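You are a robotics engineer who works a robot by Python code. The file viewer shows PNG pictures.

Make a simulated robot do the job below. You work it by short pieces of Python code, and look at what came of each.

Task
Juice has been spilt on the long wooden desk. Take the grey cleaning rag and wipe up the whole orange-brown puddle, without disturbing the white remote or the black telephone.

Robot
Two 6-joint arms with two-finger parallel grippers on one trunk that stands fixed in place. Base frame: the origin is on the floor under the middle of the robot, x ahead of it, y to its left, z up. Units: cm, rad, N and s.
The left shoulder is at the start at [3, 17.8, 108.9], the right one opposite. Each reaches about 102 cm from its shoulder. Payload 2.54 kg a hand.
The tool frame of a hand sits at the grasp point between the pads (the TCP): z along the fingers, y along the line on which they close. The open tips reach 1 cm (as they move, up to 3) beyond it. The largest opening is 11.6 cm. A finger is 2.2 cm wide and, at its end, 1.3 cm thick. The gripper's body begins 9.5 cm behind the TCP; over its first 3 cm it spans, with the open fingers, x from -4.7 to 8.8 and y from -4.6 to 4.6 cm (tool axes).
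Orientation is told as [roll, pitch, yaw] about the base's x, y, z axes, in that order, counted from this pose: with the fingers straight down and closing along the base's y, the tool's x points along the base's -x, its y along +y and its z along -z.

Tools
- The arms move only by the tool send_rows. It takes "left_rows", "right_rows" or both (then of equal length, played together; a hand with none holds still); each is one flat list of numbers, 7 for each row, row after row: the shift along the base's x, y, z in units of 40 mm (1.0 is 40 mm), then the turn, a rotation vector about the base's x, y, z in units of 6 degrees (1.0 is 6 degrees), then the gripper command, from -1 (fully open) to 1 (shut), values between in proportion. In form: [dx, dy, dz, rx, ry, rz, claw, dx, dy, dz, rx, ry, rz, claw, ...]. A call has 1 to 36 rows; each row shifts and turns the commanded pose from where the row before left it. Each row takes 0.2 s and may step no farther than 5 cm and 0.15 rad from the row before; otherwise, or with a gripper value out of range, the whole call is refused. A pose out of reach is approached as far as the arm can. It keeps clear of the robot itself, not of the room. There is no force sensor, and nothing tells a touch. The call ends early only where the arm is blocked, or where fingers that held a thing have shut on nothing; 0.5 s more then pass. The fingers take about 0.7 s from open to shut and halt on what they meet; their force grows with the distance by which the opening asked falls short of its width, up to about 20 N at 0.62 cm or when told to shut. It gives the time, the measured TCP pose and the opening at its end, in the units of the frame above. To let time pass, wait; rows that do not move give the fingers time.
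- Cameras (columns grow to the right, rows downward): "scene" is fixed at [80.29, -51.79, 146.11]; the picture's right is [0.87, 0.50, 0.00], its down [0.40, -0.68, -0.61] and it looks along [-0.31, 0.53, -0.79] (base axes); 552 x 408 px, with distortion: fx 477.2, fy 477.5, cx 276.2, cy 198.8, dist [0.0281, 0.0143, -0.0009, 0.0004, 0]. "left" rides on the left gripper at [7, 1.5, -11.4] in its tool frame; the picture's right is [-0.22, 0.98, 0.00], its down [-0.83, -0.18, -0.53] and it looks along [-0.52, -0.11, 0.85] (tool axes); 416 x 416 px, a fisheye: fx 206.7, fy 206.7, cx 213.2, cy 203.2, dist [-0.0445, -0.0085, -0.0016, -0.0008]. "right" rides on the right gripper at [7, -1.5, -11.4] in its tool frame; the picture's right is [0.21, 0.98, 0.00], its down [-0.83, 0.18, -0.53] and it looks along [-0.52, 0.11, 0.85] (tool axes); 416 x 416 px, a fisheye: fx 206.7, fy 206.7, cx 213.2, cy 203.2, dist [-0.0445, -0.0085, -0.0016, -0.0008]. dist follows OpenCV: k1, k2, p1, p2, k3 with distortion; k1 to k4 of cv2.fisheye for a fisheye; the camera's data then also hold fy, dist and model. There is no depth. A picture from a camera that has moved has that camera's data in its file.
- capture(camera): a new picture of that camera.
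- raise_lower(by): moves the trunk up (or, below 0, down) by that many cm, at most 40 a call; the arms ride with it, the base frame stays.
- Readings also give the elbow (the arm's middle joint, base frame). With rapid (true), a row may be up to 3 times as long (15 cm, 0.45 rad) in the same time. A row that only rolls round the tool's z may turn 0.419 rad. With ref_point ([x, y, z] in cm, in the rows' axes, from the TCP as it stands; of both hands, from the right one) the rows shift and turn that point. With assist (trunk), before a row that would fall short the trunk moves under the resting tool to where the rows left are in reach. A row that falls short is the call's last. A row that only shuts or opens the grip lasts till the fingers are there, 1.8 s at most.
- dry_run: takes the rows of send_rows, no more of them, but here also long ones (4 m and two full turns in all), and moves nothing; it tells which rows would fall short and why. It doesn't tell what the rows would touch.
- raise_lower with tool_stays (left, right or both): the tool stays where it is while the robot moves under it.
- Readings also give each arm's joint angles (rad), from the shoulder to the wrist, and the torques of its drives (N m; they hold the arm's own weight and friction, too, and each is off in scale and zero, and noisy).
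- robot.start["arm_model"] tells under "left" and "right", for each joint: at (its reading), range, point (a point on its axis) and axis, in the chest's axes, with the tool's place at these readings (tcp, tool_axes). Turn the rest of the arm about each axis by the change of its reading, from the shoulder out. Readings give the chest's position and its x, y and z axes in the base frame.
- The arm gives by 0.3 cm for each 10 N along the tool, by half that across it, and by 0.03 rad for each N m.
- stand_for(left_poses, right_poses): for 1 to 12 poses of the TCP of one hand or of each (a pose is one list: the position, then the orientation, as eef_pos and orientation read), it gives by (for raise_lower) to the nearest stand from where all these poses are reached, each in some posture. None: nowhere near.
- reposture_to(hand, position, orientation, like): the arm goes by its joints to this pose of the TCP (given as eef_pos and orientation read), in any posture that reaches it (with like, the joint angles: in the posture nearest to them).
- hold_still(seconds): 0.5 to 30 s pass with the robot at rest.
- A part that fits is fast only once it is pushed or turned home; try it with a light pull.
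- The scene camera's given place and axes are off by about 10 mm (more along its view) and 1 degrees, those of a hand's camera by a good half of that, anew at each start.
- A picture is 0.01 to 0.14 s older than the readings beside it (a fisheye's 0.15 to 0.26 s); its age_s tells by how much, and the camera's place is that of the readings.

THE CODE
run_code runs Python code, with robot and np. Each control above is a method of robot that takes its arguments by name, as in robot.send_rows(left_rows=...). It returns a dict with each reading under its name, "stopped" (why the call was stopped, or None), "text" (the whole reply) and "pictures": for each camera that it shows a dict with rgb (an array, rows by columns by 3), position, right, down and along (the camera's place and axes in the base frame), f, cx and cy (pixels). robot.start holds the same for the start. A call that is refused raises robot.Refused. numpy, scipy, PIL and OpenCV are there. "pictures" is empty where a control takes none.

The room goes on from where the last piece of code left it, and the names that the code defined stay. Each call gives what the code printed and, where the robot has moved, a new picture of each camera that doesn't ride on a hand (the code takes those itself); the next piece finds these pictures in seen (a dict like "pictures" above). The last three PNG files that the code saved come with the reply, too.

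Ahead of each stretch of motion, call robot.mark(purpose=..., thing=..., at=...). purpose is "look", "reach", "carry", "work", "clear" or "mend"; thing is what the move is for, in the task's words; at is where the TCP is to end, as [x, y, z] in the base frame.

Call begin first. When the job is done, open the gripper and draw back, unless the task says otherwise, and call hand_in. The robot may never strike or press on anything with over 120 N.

Request:
begin()

```text
The code runs in /workdir/runs/start0.
clock: 0.0
left_eef_pos: [54.98, 12.08, 101.18]
left_orientation: [0.0, 0.003, 0.001]
left_grip_width: 11.61
left_joint angles: [-0.11, 0.384, 0.0, 2.07, 0.0, 1.569, 0.11]
left_joint torques: [-0.39, -19.56, -1.24, -10.64, -0.05, -0.1, 0.0]
left_elbow: [16.27, 16.63, 141.6]
right_eef_pos: [49.87, -33.36, 103.52]
right_orientation: [0.0, 0.003, 0.0]
right_grip_width: 11.62
right_joint angles: [0.323, 0.278, 0.0, 2.032, 0.0, 1.569, -0.323]
right_joint torques: [-0.54, -17.19, 0.23, -11.76, -0.11, 0.13, 0.04]
right_elbow: [12.41, -20.79, 143.17]
trunk travel left (down, up): [-13.6, 40.4]
chest position: [0.26, -0.11, 108.71]
chest axes: [[1.0, -0.0002, -0.0028], [0.0002, 1.0, 0.0006], [0.0028, -0.0006, 1.0]]
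at 0 s; pictures: scene
```

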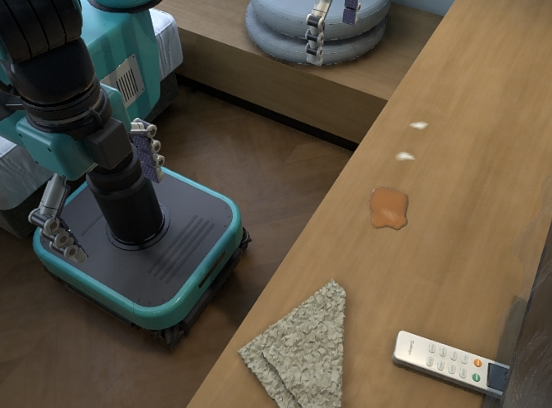

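```python
import pprint
from PIL import Image
print({k:(v if k not in ('pictures',) else list(v)) for k,v in robot.start.items()})
P={}
for c in ['scene','left','right']:
    r=robot.capture(camera=c)
    p=r['pictures'][c]; P[c]=p
    print(c,{k:v for k,v in p.items() if k!='rgb'})
    im=Image.fromarray(p['rgb']); im=im.resize((im.width*2,im.height*2),Image.LANCZOS); im.save(f'{c}0.png')
```

```text
{'stopped': None, 'text': 'clock: 0.0\nleft_eef_pos: [54.98, 12.08, 101.18]\nleft_orientation: [0.0, 0.003, 0.001]\nleft_grip_width: 11.61\nleft_joint angles: [-0.11, 0.384, 0.0, 2.07, 0.0, 1.569, 0.11]\nleft_joint torques: [-0.39, -19.56, -1.24, -10.64, -0.05, -0.1, 0.0]\nleft_elbow: [16.27, 16.63, 141.6]\nright_eef_pos: [49.87, -33.36, 103.52]\nright_orientation: [0.0, 0.003, 0.0]\nright_grip_width: 11.62\nright_joint angles: [0.323, 0.278, 0.0, 2.032, 0.0, 1.569, -0.323]\nright_joint torques: [-0.54, -17.19, 0.23, -11.76, -0.11, 0.13, 0.04]\nright_elbow: [12.41, -20.79, 143.17]\ntrunk travel left (down, up): [-13.6, 40.4]\nchest position: [0.26, -0.11, 108.71]\nchest axes: [[1.0, -0.0002, -0.0028], [0.0002, 1.0, 0.0006], [0.0028, -0.0006, 1.0]]', 'clock': 0.0, 'left_eef_pos': [54.98, 12.08, 101.18], 'left_orientation': [0.0, 0.003, 0.001], 'left_grip_width': 11.61, 'left_joint angles': [-0.11, 0.384, 0.0, 2.07, 0.0, 1.569, 0.11], 'left_joint torques': [-0.39, -19.56, -1.24, -10.64, -0.05, -0.1, 0.0], 'left_elbow': [16.27, 16.63, 141.6], 'right_eef_pos': [49.87, -33.36, 103.52], 'right_orientation': [0.0, 0.003, 0.0], 'right_grip_width': 11.62, 'right_joint angles': [0.323, 0.278, 0.0, 2.032, 0.0, 1.569, -0.323], 'right_joint torques': [-0.54, -17.19, 0.23, -11.76, -0.11, 0.13, 0.04], 'right_elbow': [12.41, -20.79, 143.17], 'trunk travel left (down, up)': [-13.6, 40.4],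 'chest position': [0.26, -0.11, 108.71], 'chest axes': [[1.0, -0.0002, -0.0028], [0.0002, 1.0, 0.0006], [0.0028, -0.0006, 1.0]], 'pictures': ['scene', 'right', 'left'], 'arm_model': {'left': {'at': [-0.10996, 0.3845, 0.0, 2.07048, -0.00017, 1.56888, 0.10961], 'range': [[-2.25147, 2.25147], [-0.90757, 1.46608], [0.0, 0.0], [0.48869, 2.9147], [-2.86234, 2.86234], [-2.00713, 2.00713], [-3.00197, 3.00197]], 'point': [[2.74, 17.86, -16.25], [2.7, 17.87, 0.13], [6.63, 17.44, 9.97], [15.79, 16.44, 32.94], [44.31, 13.29, 17.39], [54.25, 12.19, 17.41], [54.28, 12.19, 10.91]], 'axis': [[-0.0028, 0.0006, 1.0], [0.0, 0.0, 0.0], [0.0, 0.0, 0.0], [0.0, 0.0, 0.0], [-0.994, 0.1097, -0.0028], [0.1097, 0.994, 0.0], [-0.0046, 0.0006, 1.0]], 'slides': [False, False, False, False, False, False, False], 'tcp': [54.36, 12.18, -7.09], 'tool_axes': [[-1.0, 0.0003, -0.0046], [0.0003, 1.0, -0.0006], [0.0046, -0.0006, -1.0]]}, 'right': {'at': [0.32236, 0.27821, 0.0, 2.03174, 0.00052, 1.56905, -0.32219], 'range': [[-2.25147, 2.25147], [-0.90757, 1.46608], [0.0, 0.0], [0.48869, 2.9147], [-2.86234, 2.86234], [-2.00713, 2.00713], [-3.00197, 3.00197]], 'point': [[2.74, -17.76, -16.23], [2.7, -17.75, 0.15], [5.43, -18.67, 10.36], [11.81, -20.81, 34.18], [39.58, -30.08, 19.74], [49.07, -33.25, 19.77], [49.1, -33.25, 13.27]], 'axis': [[0.0028, -0.0006, -1.0], [0.0, 0.0, 0.0], [0.0, 0.0, 0.0], [0.0, 0.0, 0.0], [0.9485, -0.3168, 0.0028], [0.3168, 0.9485, 0.0009], [0.0046, -0.0006, -1.0]], 'slides': [False, False, False, False, False, False, False], 'tcp': [49.18, -33.26, -4.73], 'tool_axes': [[-1.0, 0.0002, -0.0046], [0.0002, 1.0, -0.0006], [0.0046, -0.0006, -1.0]]}}}
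scene {'position': array([ 80.29, -51.79, 146.11]), 'right': array([0.8656, 0.5008, 0.    ]), 'down': array([ 0.3956, -0.6837, -0.6133]), 'along': array([-0.3071,  0.5308, -0.7899]), 'f': 477.2, 'cx': 276.2, 'cy': 198.8, 'fy': 477.5, 'dist': array([ 0.0281,  0.0143, -0.0009,  0.0004,  0.    ]), 'model': 'radial', 'age_s': 0.038}
left {'position': array([ 47.97,  13.59, 112.65]), 'right': array([ 0.2138,  0.9769, -0.0019]), 'down': array([ 0.8267, -0.1798,  0.5332]), 'along': array([ 0.5206, -0.1156, -0.846 ]), 'f': 206.7, 'cx': 213.2, 'cy': 203.2, 'fy': 206.7, 'dist': array([-0.0445, -0.0085, -0.0016, -0.0008]), 'model': 'fisheye', 'age_s': 0.195}
right {'position': array([ 42.94, -34.93, 114.9 ]), 'right': array([-2.144e-01,  9.768e-01,  9.000e-04]), 'down': array([0.8272, 0.1812, 0.5319]), 'along': array([ 0.5194,  0.1148, -0.8468]), 'f': 206.7, 'cx': 213.2, 'cy': 203.2, 'fy': 206.7, 'dist': array([-0.0445, -0.0085, -0.0016, -0.0008]), 'model': 'fisheye', 'age_s': 0.181}
at 0 s; pictures: scene0.png, left0.png, right0.png
```

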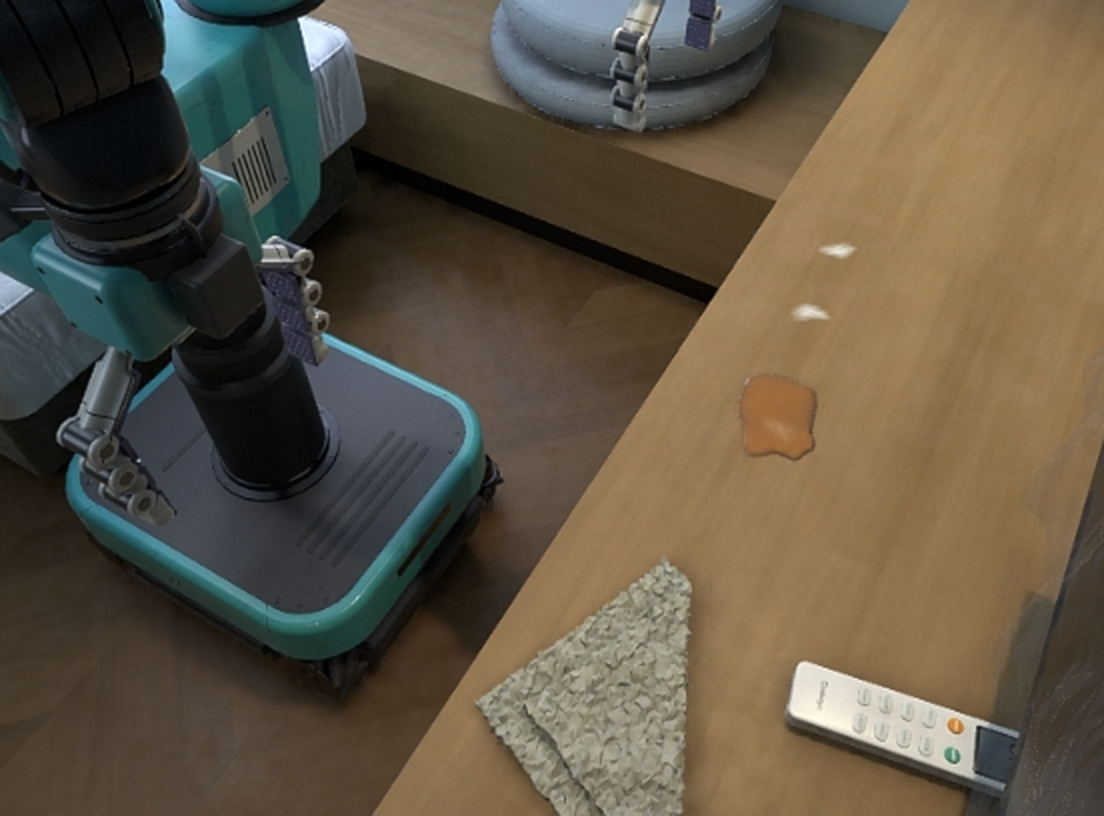

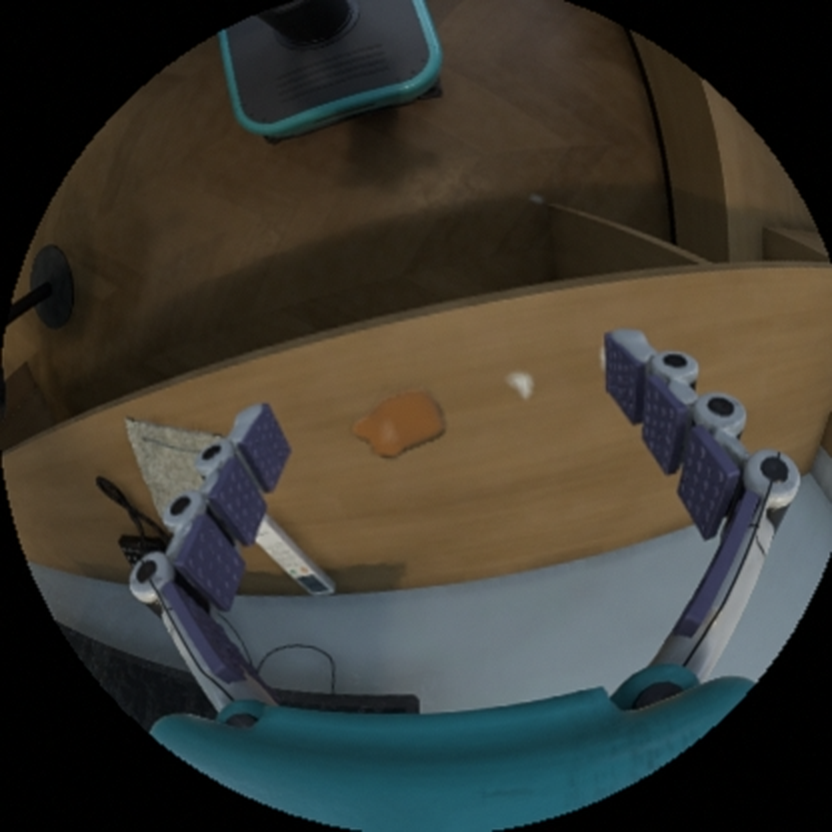

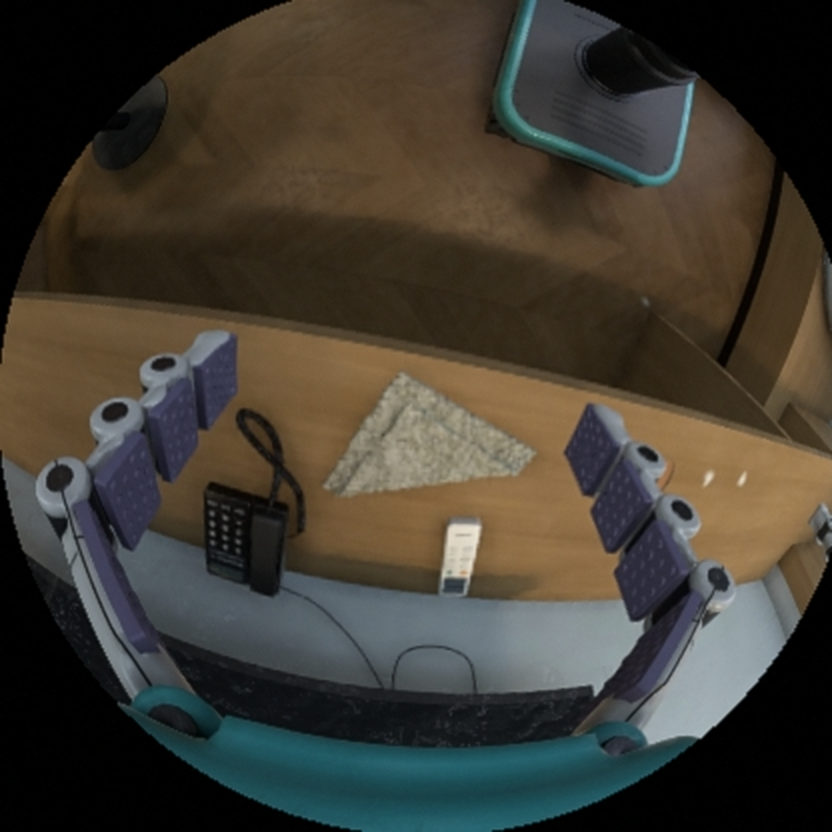

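```python
import cv2
def K(p): return np.array([[p['f'],0,p['cx']],[0,p['fy'],p['cy']],[0,0,1.]])
def ray(p,uv):
    uv=np.array(uv,float).reshape(-1,1,2)
    if p['model']=='fisheye': n=cv2.fisheye.undistortPoints(uv,K(p),np.array(p['dist'],float))
    else: n=cv2.undistortPoints(uv,K(p),np.array(p['dist'],float))
    n=n.reshape(-1,2)
    d=n[:,:1]*p['right']+n[:,1:]*p['down']+p['along']
    return d/np.linalg.norm(d,axis=1,keepdims=True)
def proj(p,X):
    X=np.array(X,float).reshape(-1,3)-p['position']
    c=np.stack([X@p['right'],X@p['down'],X@p['along']],1)
    if p['model']=='fisheye':
        r=np.hypot(c[:,0],c[:,1]); th=np.arctan2(r,c[:,2]); k=p['dist']
        td=th*(1+k[0]*th**2+k[1]*th**4+k[2]*th**6+k[3]*th**8)
        s=td/np.maximum(r,1e-9)
        return np.stack([p['f']*c[:,0]*s+p['cx'],p['fy']*c[:,1]*s+p['cy']],1)
    uv,_=cv2.projectPoints(c.reshape(-1,1,3),np.zeros(3),np.zeros(3),K(p),np.array(p['dist'],float))
    return uv.reshape(-1,2)
def onz(p,uv,z):
    d=ray(p,uv); t=(z-p['position'][2])/d[:,2]
    return p['position']+d*t[:,None]
def tri(obs):
    A=np.zeros((3,3));b=np.zeros(3)
    L=[]
    for p,uv in obs:
        d=ray(p,uv)[0];M=np.eye(3)-np.outer(d,d);A+=M;b+=M@p['position'];L.append((M,p['position']))
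    x=np.linalg.solve(A,b)
    return x.round(2),[round(float(np.linalg.norm(M@(x-o))),2) for M,o in L]
def crop(p,box,s,name):
    im=Image.fromarray(p['rgb']).crop(box); im.resize((im.width*s,im.height*s),Image.BICUBIC).save(name)
S,L,R=P['scene'],P['left'],P['right']
h=lambda u,v:((u+.5)/2-.5,(v+.5)/2-.5)
print('spot1',tri([(S,h(810,313)),(L,h(521,384)),(R,h(709,478))]))
print('spot2',tri([(S,h(838,250)),(R,h(742,478))]))
print('rag near corner',tri([(S,h(476,702)),(L,h(126,419)),(R,h(402,373))]))
print('rag left corner',tri([(S,h(667,559)),(R,h(536,453))]))
print('puddle',tri([(S,h(778,415)),(L,h(402,423))]))
print('remote orange',tri([(S,h(955,726)),(L,h(301,560)),(R,h(465,572))]))
def ortho(p,z,x0=40,x1=105,y0=-70,y1=35,s=10):
    ys=np.arange(y1,y0,-1/s);xs=np.arange(x1,x0,-1/s)
    Y,X=np.meshgrid(ys,xs)
    uv=proj(p,np.stack([X.ravel(),Y.ravel(),np.full(X.size,z)],1)).astype(np.float32)
    im=cv2.remap(p['rgb'],uv[:,0].reshape(X.shape),uv[:,1].reshape(X.shape),cv2.INTER_CUBIC)
    return im
def grid(im,x0=40,x1=105,y0=-70,y1=35,s=10,st=10):
    im=im.copy()
    for x in range(int(np.ceil(x0/st))*st,int(x1)+1,st):
        r=int((x1-x)*s); cv2.line(im,(0,r),(im.shape[1],r),(0,255,255),1); cv2.putText(im,str(x),(2,r-2),0,.45,(255,255,255),1)
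    for y in range(int(np.ceil(y0/st))*st,int(y1)+1,st):
        c=int((y1-y)*s); cv2.line(im,(c,0),(c,im.shape[0]),(0,255,255),1); cv2.putText(im,str(y),(c+2,12),0,.45,(255,255,255),1)
    return im
crop(S,(220,260,380,408),6,'a.png');crop(R,(150,170,280,260),8,'b.png');crop(S,(350,100,450,250),6,'c.png')
```

```text
spot1 (array([70.16, 18.37, 75.45]), [0.52, 0.38, 0.48])
spot2 (array([69.22, 27.  , 76.22]), [0.12, 0.12])
rag near corner (array([ 63.1 , -32.61,  76.17]), [0.66, 0.69, 0.54])
rag left corner (array([ 69.72, -15.38,  77.21]), [0.24, 0.24])
puddle (array([72.08,  5.09, 75.08]), [0.48, 0.48])
remote orange (array([ 93.84, -16.81,  76.76]), [0.49, 0.81, 1.12])
at 0 s; pictures: a.png, b.png, c.png
```

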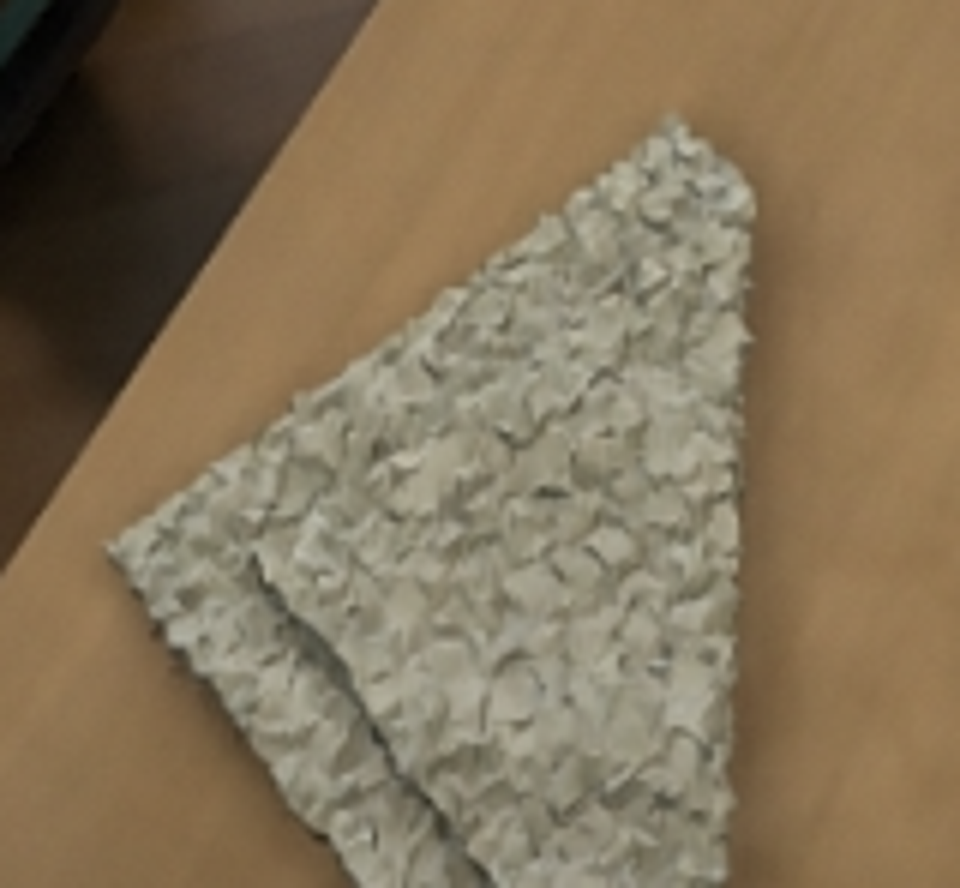

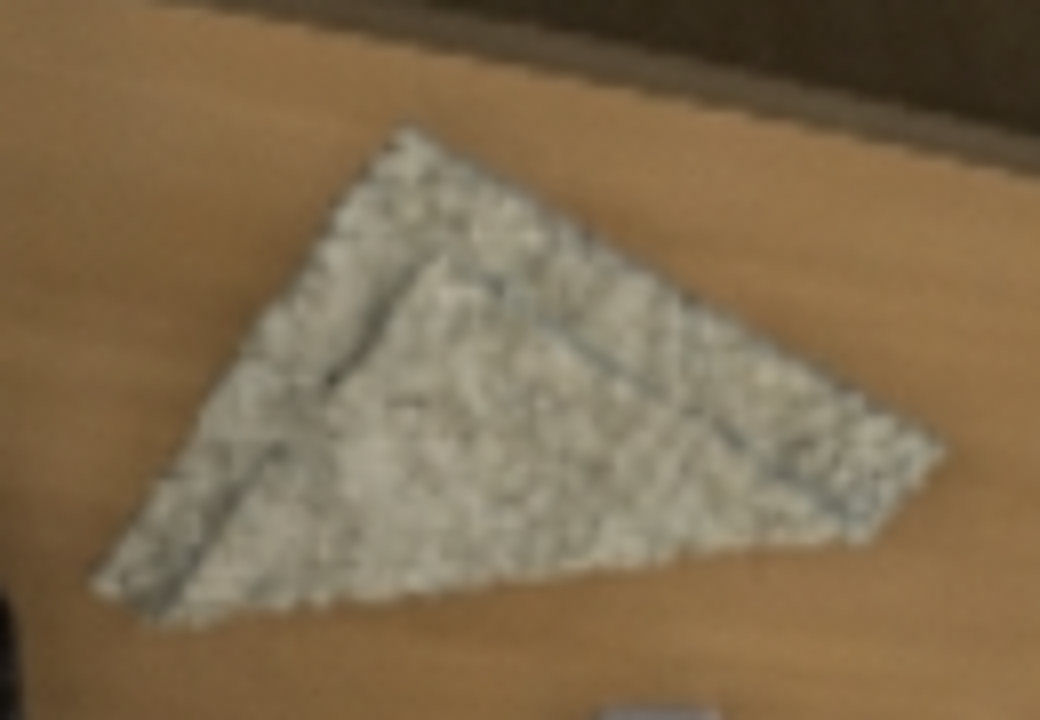

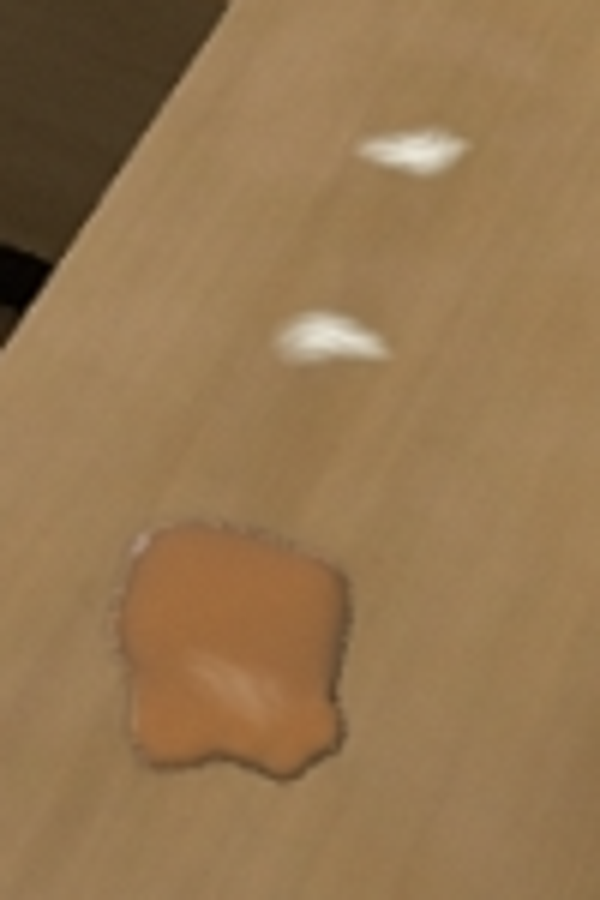

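```python
for n,p in P.items():
    Image.fromarray(grid(ortho(p,75.5))).save(f'o_{n}.png')
```

```text
at 0 s; pictures: o_scene.png, o_left.png, o_right.png
```

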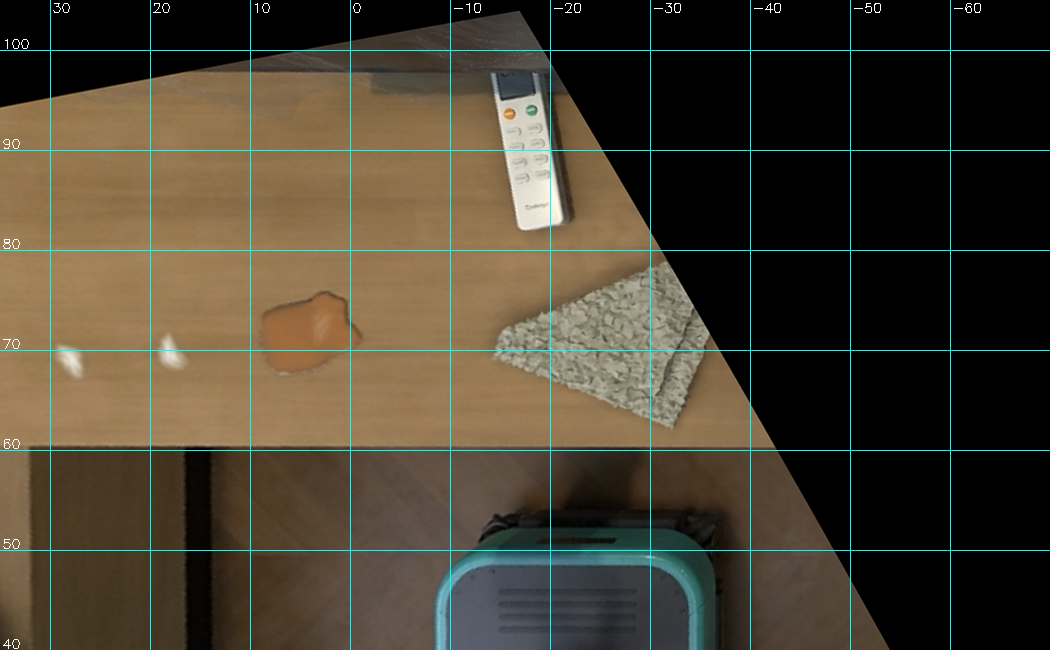

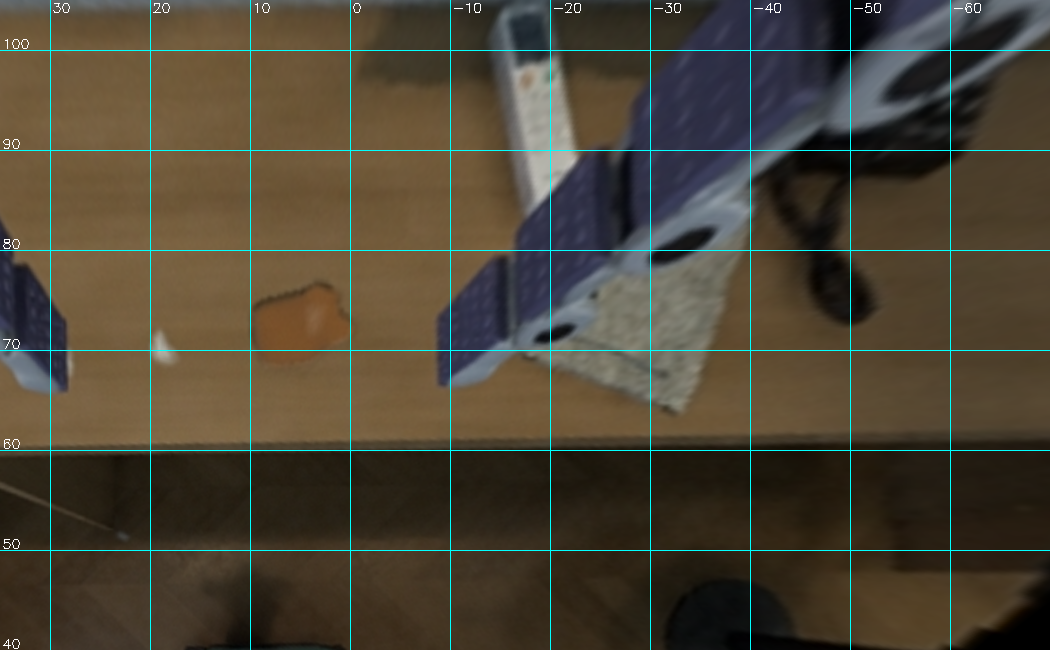

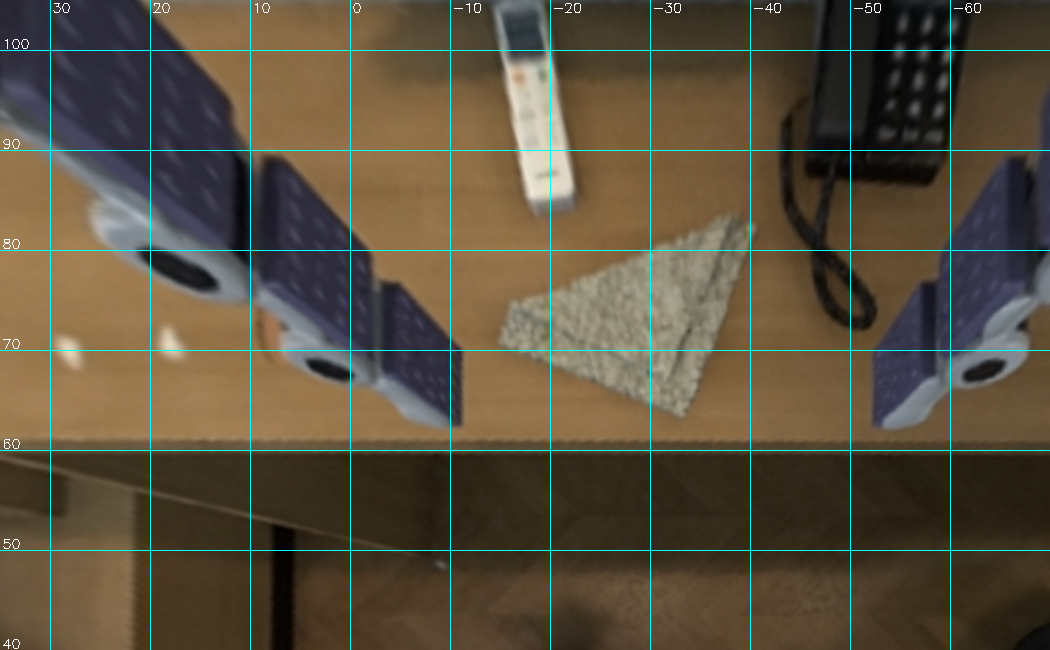

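```python
from scipy.spatial.transform import Rotation as Rot
R0=np.diag([-1.,1,-1])
def Rtool(o): return Rot.from_euler('xyz',o).as_matrix()@R0
def toolcam(p,pos,o):
    M=Rtool(o); q=dict(p); q['position']=M.T@(p['position']-np.array(pos))
    for k in ('right','down','along'): q[k]=M.T@p[k]
    return q
Rt=toolcam(R,robot.start['right_eef_pos'],robot.start['right_orientation'])
def onx(p,uv,x):
    d=ray(p,uv); t=(x-p['position'][0])/d[:,0]
    return p['position']+d*t[:,None]
for x in (1.1,1.3):
    print(x)
    print(onx(Rt,[h(172,718),h(62,475),h(115,411),h(163,364),h(237,334),h(205,333)],x).round(2))
    print(onx(Rt,[h(622,745),h(717,579),h(682,511),h(648,456),h(590,405),h(620,415)],x).round(2))
print(onx(Rt,[h(237,392),h(565,452)],-1.1).round(2))
crop(R,(0,150,140,380),5,'a.png');crop(R,(260,180,400,400),5,'b.png');crop(S,(10,100,190,280),6,'c.png')
# TV bottom front edge
d=ray(R,[h(450,745)])[0]; print('tv ray',d, [ (x,(R['position']+d*(x-R['position'][0])/d[0]).round(1)) for x in (85,90,95)])
d=ray(R,[h(450,695)])[0]; print('tv ray',d, [ (x,(R['position']+d*(x-R['position'][0])/d[0]).round(1)) for x in (85,90,95)])
print(robot.stand_for(right_poses=[[72,-28,77,0,0,0],[72,-28,77,0,0,0.4],[72,-28,77,0,0,-1.2],[78,14,77,0,0,0],[66,14,77,0,0,0],[72,4,92,0,0,0]])['text'])
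```

```text
1.1
[[  1.1   -3.79 -10.88]
 [  1.1   -8.25  -7.28]
 [  1.1   -8.24  -4.75]
 [  1.1   -8.18  -2.19]
 [  1.1   -6.76   0.49]
 [  1.1   -7.89   0.19]]
[[ 1.100e+00  2.900e+00 -1.086e+01]
 [ 1.100e+00  7.120e+00 -7.380e+00]
 [ 1.100e+00  7.070e+00 -4.850e+00]
 [ 1.100e+00  6.960e+00 -2.350e+00]
 [ 1.100e+00  5.610e+00  2.600e-01]
 [ 1.100e+00  6.850e+00  1.000e-02]]
1.3
[[  1.3   -3.72 -10.9 ]
 [  1.3   -8.02  -7.42]
 [  1.3   -8.01  -4.98]
 [  1.3   -7.95  -2.5 ]
 [  1.3   -6.59   0.08]
 [  1.3   -7.68  -0.2 ]]
[[  1.3    2.75 -10.88]
 [  1.3    6.82  -7.52]
 [  1.3    6.78  -5.08]
 [  1.3    6.67  -2.66]
 [  1.3    5.37  -0.14]
 [  1.3    6.56  -0.38]]
[[-1.1  -6.72  0.35]
 [-1.1   5.55  0.32]]
tv ray [ 0.95205512  0.26173193 -0.15839016] [(85, array([ 85. , -23.4, 107.9])), (90, array([ 90. , -22. , 107.1])), (95, array([ 95. , -20.6, 106.2]))]
tv ray [ 0.92216088  0.25656321 -0.28947303] [(85, array([ 85. , -23.2, 101.7])), (90, array([ 90. , -21.8, 100.1])), (95, array([ 95. , -20.4,  98.6]))]
by: None
at 0 s; pictures: scene, a.png, b.png, c.png
```

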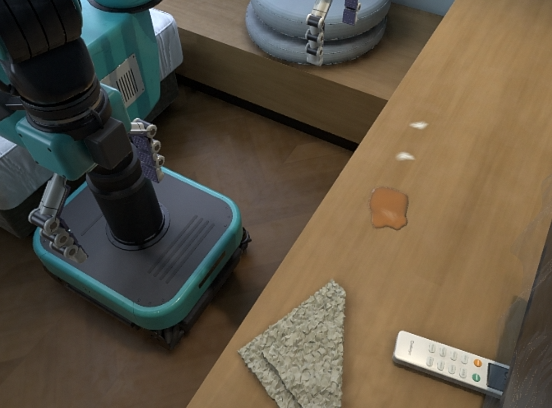

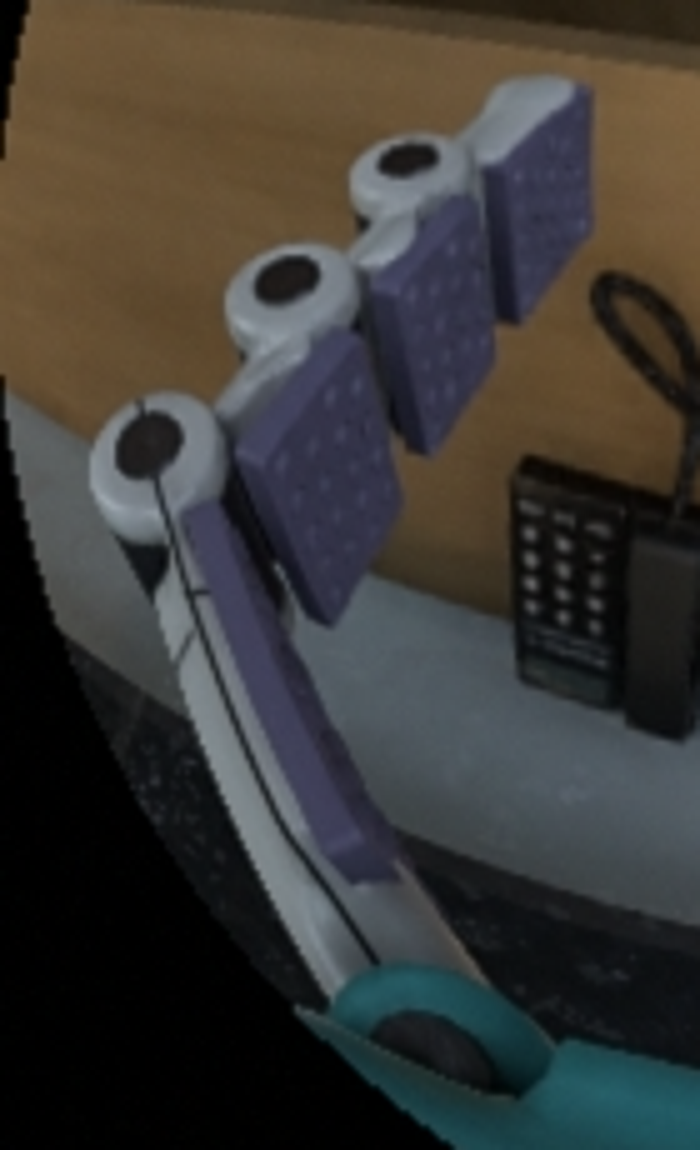

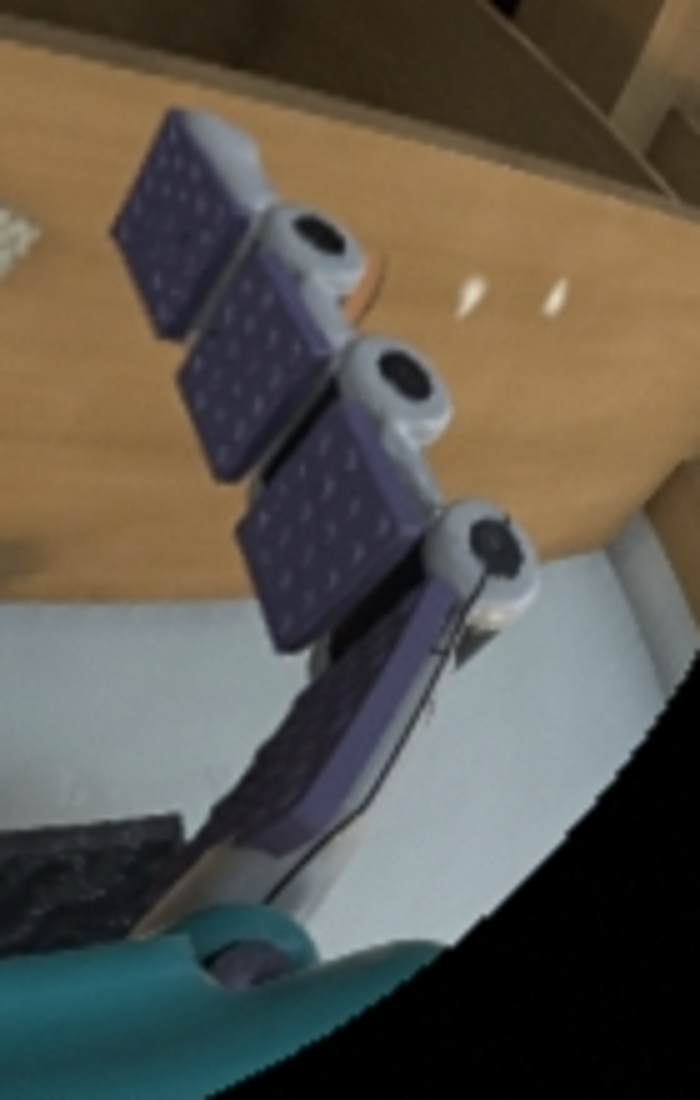

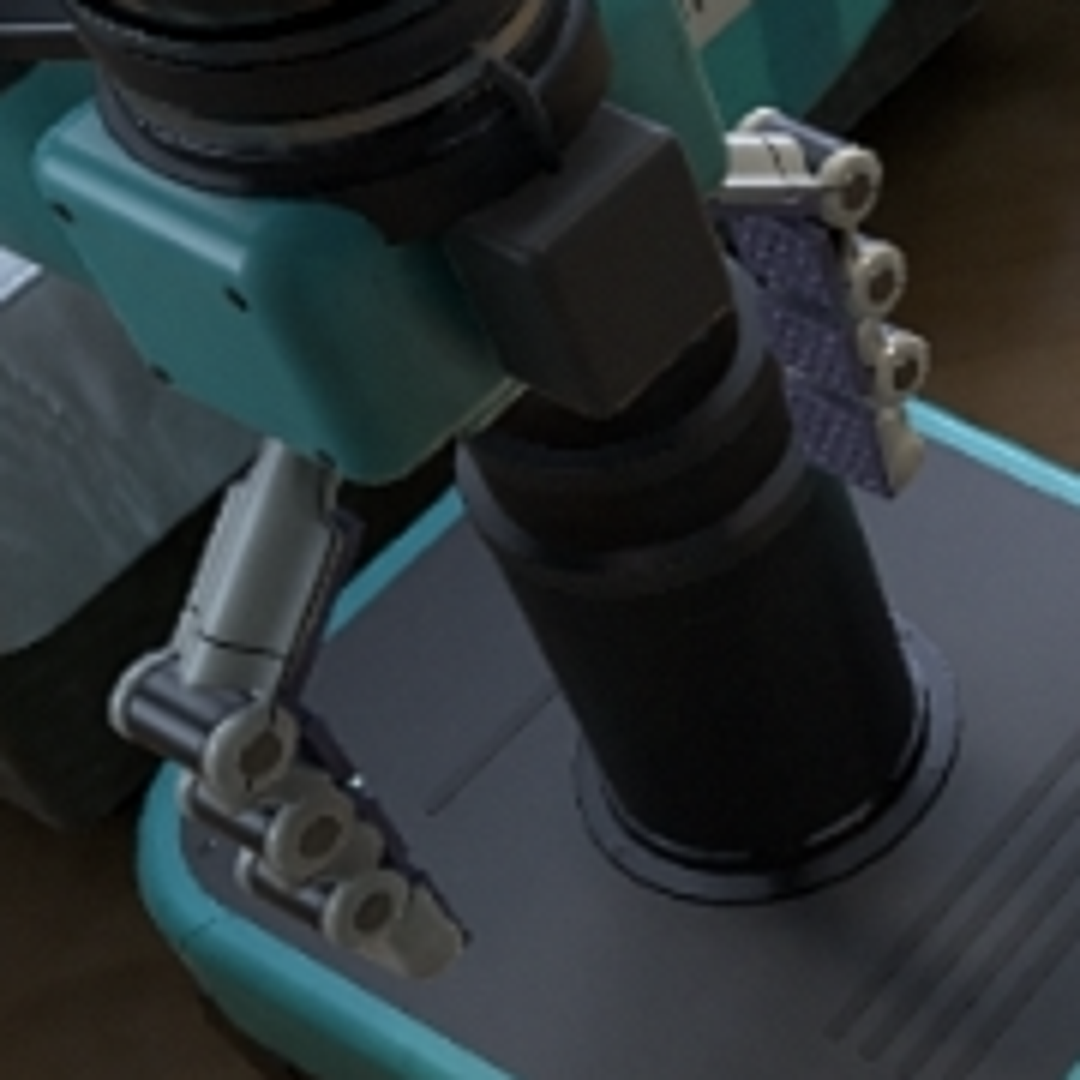

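```python
def sf(poses,hand='right'):
    r=robot.stand_for(**{hand+'_poses':poses}); return r.get('by')
for pitch in (0,-0.15,-0.25,-0.35):
    print(pitch,[((x,y),sf([[x,y,78,0,pitch,0]])) for x,y in [(72,-28),(72,-5),(72,4.5),(72,12),(76,4),(76,12),(78,14)]])
```

```text
0 [((72, -28), 0.0), ((72, -5), 0.0), ((72, 4.5), 0.0), ((72, 12), None), ((76, 4), None), ((76, 12), None), ((78, 14), None)]
-0.15 [((72, -28), 0.0), ((72, -5), 0.0), ((72, 4.5), -10.0), ((72, 12), None), ((76, 4), 0.0), ((76, 12), None), ((78, 14), None)]
-0.25 [((72, -28), 0.0), ((72, -5), 0.0), ((72, 4.5), 10.0), ((72, 12), None), ((76, 4), 0.0), ((76, 12), None), ((78, 14), None)]
-0.35 [((72, -28), 0.0), ((72, -5), 0.0), ((72, 4.5), 10.0), ((72, 12), None), ((76, 4), 10.0), ((76, 12), None), ((78, 14), None)]
at 0 s; pictures: scene
```

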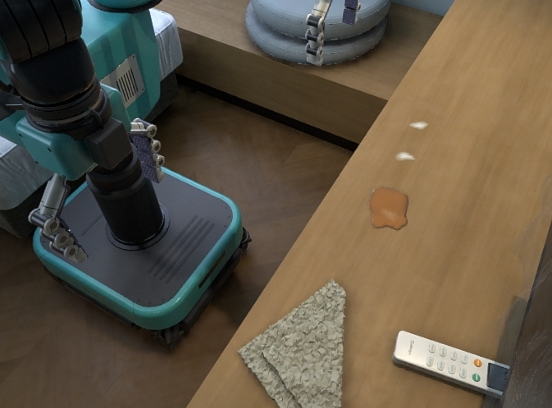

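```python
st=robot.start
def longrow(p0,o0,p1,o1,g):
    d=(np.array(p1)-np.array(p0))/4
    rv=(Rot.from_euler('xyz',o1)*Rot.from_euler('xyz',o0).inv()).as_rotvec()/np.radians(6)
    return list(d)+list(rv)+[g]
def dry(hand,wps,st):
    p,o=st[hand+'_eef_pos'],st[hand+'_orientation'];rows=[]
    for w in wps:
        rows+=longrow(p,o,w[:3],w[3:6],-1);p,o=w[:3],w[3:6]
    return robot.dry_run(**{hand+'_rows':[float(v) for v in rows]})['text']
for pitch in (0,-0.25):
    print(pitch,'R',dry('right',[[72,-28,78,0,pitch,0],[72,-5,78,0,pitch,0],[72,4,78,0,pitch,0],[72,12,78,0,pitch,0],[77,12,78,0,pitch,0]],st))
    print(pitch,'L',dry('left',[[77,12,78,0,pitch,0],[77,-3,78,0,pitch,0],[72,-20,78,0,pitch,0],[72,-26,78,0,pitch,0]],st))
# with the left hand drawn aside
for pitch in (0,-0.12,-0.2,-0.3):
    wps=[[72,-28,78,0,pitch,0],[72,-5,78,0,pitch,0],[72,4,78,0,pitch,0],[72,10,78,0,pitch,0],[72,13,78,0,pitch,0],[75,10,78,0,pitch,0],[75,13,78,0,pitch,0],[77,13,78,0,pitch,0]]
    p,o=st['right_eef_pos'],st['right_orientation'];rr=[];ll=[]
    for i,w in enumerate(wps):
        rr+=longrow(p,o,w[:3],w[3:6],-1);p,o=w[:3],w[3:6]
        ll+=[-1,5,0,0,0,0,-1] if i==0 else [0,0,0,0,0,0,-1]
    print(pitch,robot.dry_run(left_rows=ll,right_rows=[float(v) for v in rr])['text'])
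```

```text
0 R right hand would fall short: row 4, 5 (row 4: the arm would meet the other arm; short by 6.1 cm and 0.0 rad; no clear posture reaches the last pose from here; it does with the tool turned by [0.367, -0.367, 0.0] rad about the base axes; with assist the robot looks for a place from which the rows are in reach)
0 L left hand would fall short: row 3, 4 (row 3: joint 2 at its end (1 is at the shoulder); short by 14.4 cm and 0.0 rad; no clear posture reaches the last pose from here; it does with the tool turned by [0.0, -0.524, 0.0] rad about the base axes; with assist the robot looks for a place from which the rows are in reach)
-0.25 R right hand would fall short: row 3, 4, 5 (row 3: the arm would meet the other arm; short by 0.8 cm and 0.0 rad; no clear posture reaches the last pose from here; it does with the tool turned by [0.506, 0.0, 0.14] rad about the base axes; with assist the robot looks for a place from which the rows are in reach)
-0.25 L left hand would fall short: row 4 (row 4: joint 2 at its end (1 is at the shoulder); short by 0.7 cm and 0.0 rad; the last pose is in reach with the trunk moved by -5.0 cm; with assist the robot looks for a place from which the rows are in reach)
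0 right hand would fall short: row 6, 7, 8 (row 6: joint 2 at its end (1 is at the shoulder); short by 1.1 cm and 0.0 rad; no clear posture reaches the last pose from here; with assist the robot looks for a place from which the rows are in reach)
-0.12 right hand would fall short: row 8 (row 8: joint 2 at its end (1 is at the shoulder); short by 1.0 cm and 0.0 rad; no clear posture reaches the last pose from here; with assist the robot looks for a place from which the rows are in reach)
-0.2 every row is in reach
-0.3 every row is in reach
at 0 s; pictures: scene
```

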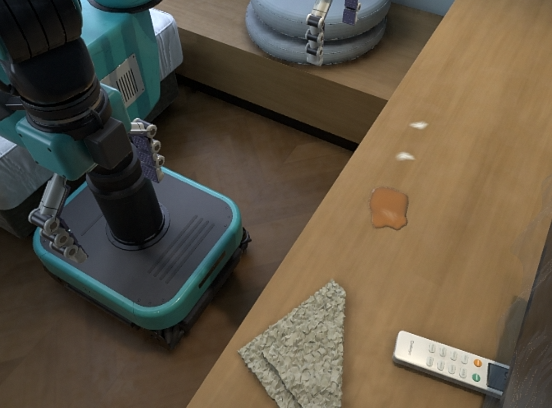

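```python
CMD={hd:dict(p=np.array(st[hd+'_eef_pos'],float),r=Rot.from_euler('xyz',st[hd+'_orientation']),g=-1.0) for hd in ('left','right')}
gw=lambda w:1-2*w/11.6
def ease(n):
    t=np.arange(1,n+1)/n; return t*t*(3-2*t)
def bez(pts,s):
    pts=[np.array(p,float)[None,:].repeat(len(s),0) for p in pts]
    while len(pts)>1: pts=[a*(1-s[:,None])+b*s[:,None] for a,b in zip(pts[:-1],pts[1:])]
    return pts[0]
def path(hd,ctrl,o,g,n,start=None):
    c=start or CMD[hd]; s=ease(n); ps=bez([c['p']]+list(ctrl),s)
    rv=(Rot.from_euler('xyz',o)*c['r'].inv()).as_rotvec() if o is not None else np.zeros(3)
    g=c['g'] if g is None else g
    return [dict(p=ps[i],r=Rot.from_rotvec(rv*s[i])*c['r'],g=c['g']+(g-c['g'])*s[i]) for i in range(n)]
def rows_of(hd,T):
    c=CMD[hd];rows=[]
    for t in T:
        rows+=list((t['p']-c['p'])/4)+list((t['r']*c['r'].inv()).as_rotvec()/np.radians(6))+[float(np.clip(t['g'],-1,1))];c=t
    return [float(v) for v in rows]
def show(r):
    for k in ('clock','stopped','right_eef_pos','right_orientation','right_grip_width','right_joint angles','right_joint torques','left_eef_pos','chest position'): print(k,r.get(k))
    print('cmd',CMD['right']['p'].round(2))
def go(**Ts):
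    global last
    r=robot.send_rows(**{hd+'_rows':rows_of(hd,T) for hd,T in Ts.items()})
    for hd,T in Ts.items(): CMD[hd]=T[-1]
    last=r; show(r); return r
def cap(c): 
    return robot.capture(camera=c)['pictures'][c]
for lp in ([53,24,101.2],[52,28,101.2],[51,32,101.2]):
    wps=[[73,-28,85,0,0,.3],[73,-28,78,0,0,.3],[71,-20,90,0,-.05,.3],[72,-5,78,0,-.18,.3],[72,14,78,0,-.18,.3],[76,13,78,0,-.18,.3],[66,14,78,0,-.18,.3],[70,14,95,0,-.18,.3]]
    p,o=st['right_eef_pos'],st['right_orientation'];rr=[];ll=[]
    for i,w in enumerate(wps):
        rr+=longrow(p,o,w[:3],w[3:6],-1);p,o=w[:3],w[3:6]
        ll+=longrow(st['left_eef_pos'],st['left_orientation'],lp,[0,0,-.45],-1) if i==0 else [0,0,0,0,0,0,-1]
    print(lp,robot.dry_run(left_rows=[float(v) for v in ll],right_rows=[float(v) for v in rr])['text'])
```

```text
[53, 24, 101.2] every row is in reach
[52, 28, 101.2] every row is in reach
[51, 32, 101.2] every row is in reach
at 0 s; pictures: scene
```

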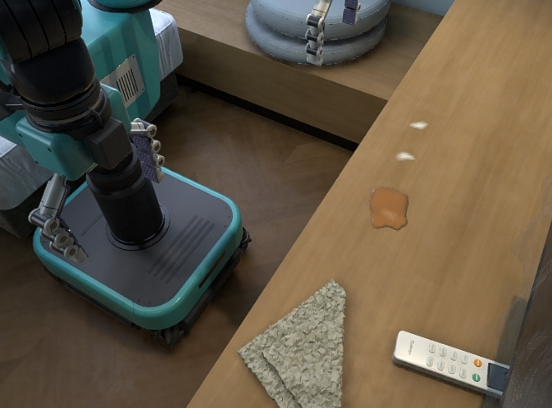

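```python
robot.mark(purpose='reach',thing='grey cleaning rag',at=[73,-28,85])
n=12
TR=path('right',[[72,-28.3,98],[73,-28,85]],[0,0,.33],gw(8),n)
TL=path('left',[[52,28,101.2]],[0,0,-.5],None,n)
r=go(right=TR,left=TL)
R1=cap('right');S1=cap('scene');L1=cap('left');r1=r
crop(R1,(0,0,416,416),3,'a.png');crop(S1,(0,0,552,408),2,'b.png');crop(L1,(0,0,416,416),2,'c.png')
```

```text
clock 3.7
stopped None
right_eef_pos [72.81, -27.96, 85.14]
right_orientation [0.003, -0.002, 0.326]
right_grip_width 7.96
right_joint angles [0.145, 1.086, 0.0, 2.059, 0.005, 1.566, -0.475]
right_joint torques [-0.59, -29.56, 0.43, -11.73, -0.14, 0.13, 0.06]
left_eef_pos [51.69, 28.02, 101.17]
chest position [0.3, -0.08, 108.77]
cmd [ 73. -28.  85.]
at 4 s; pictures: scene, a.png, b.png, c.png
```

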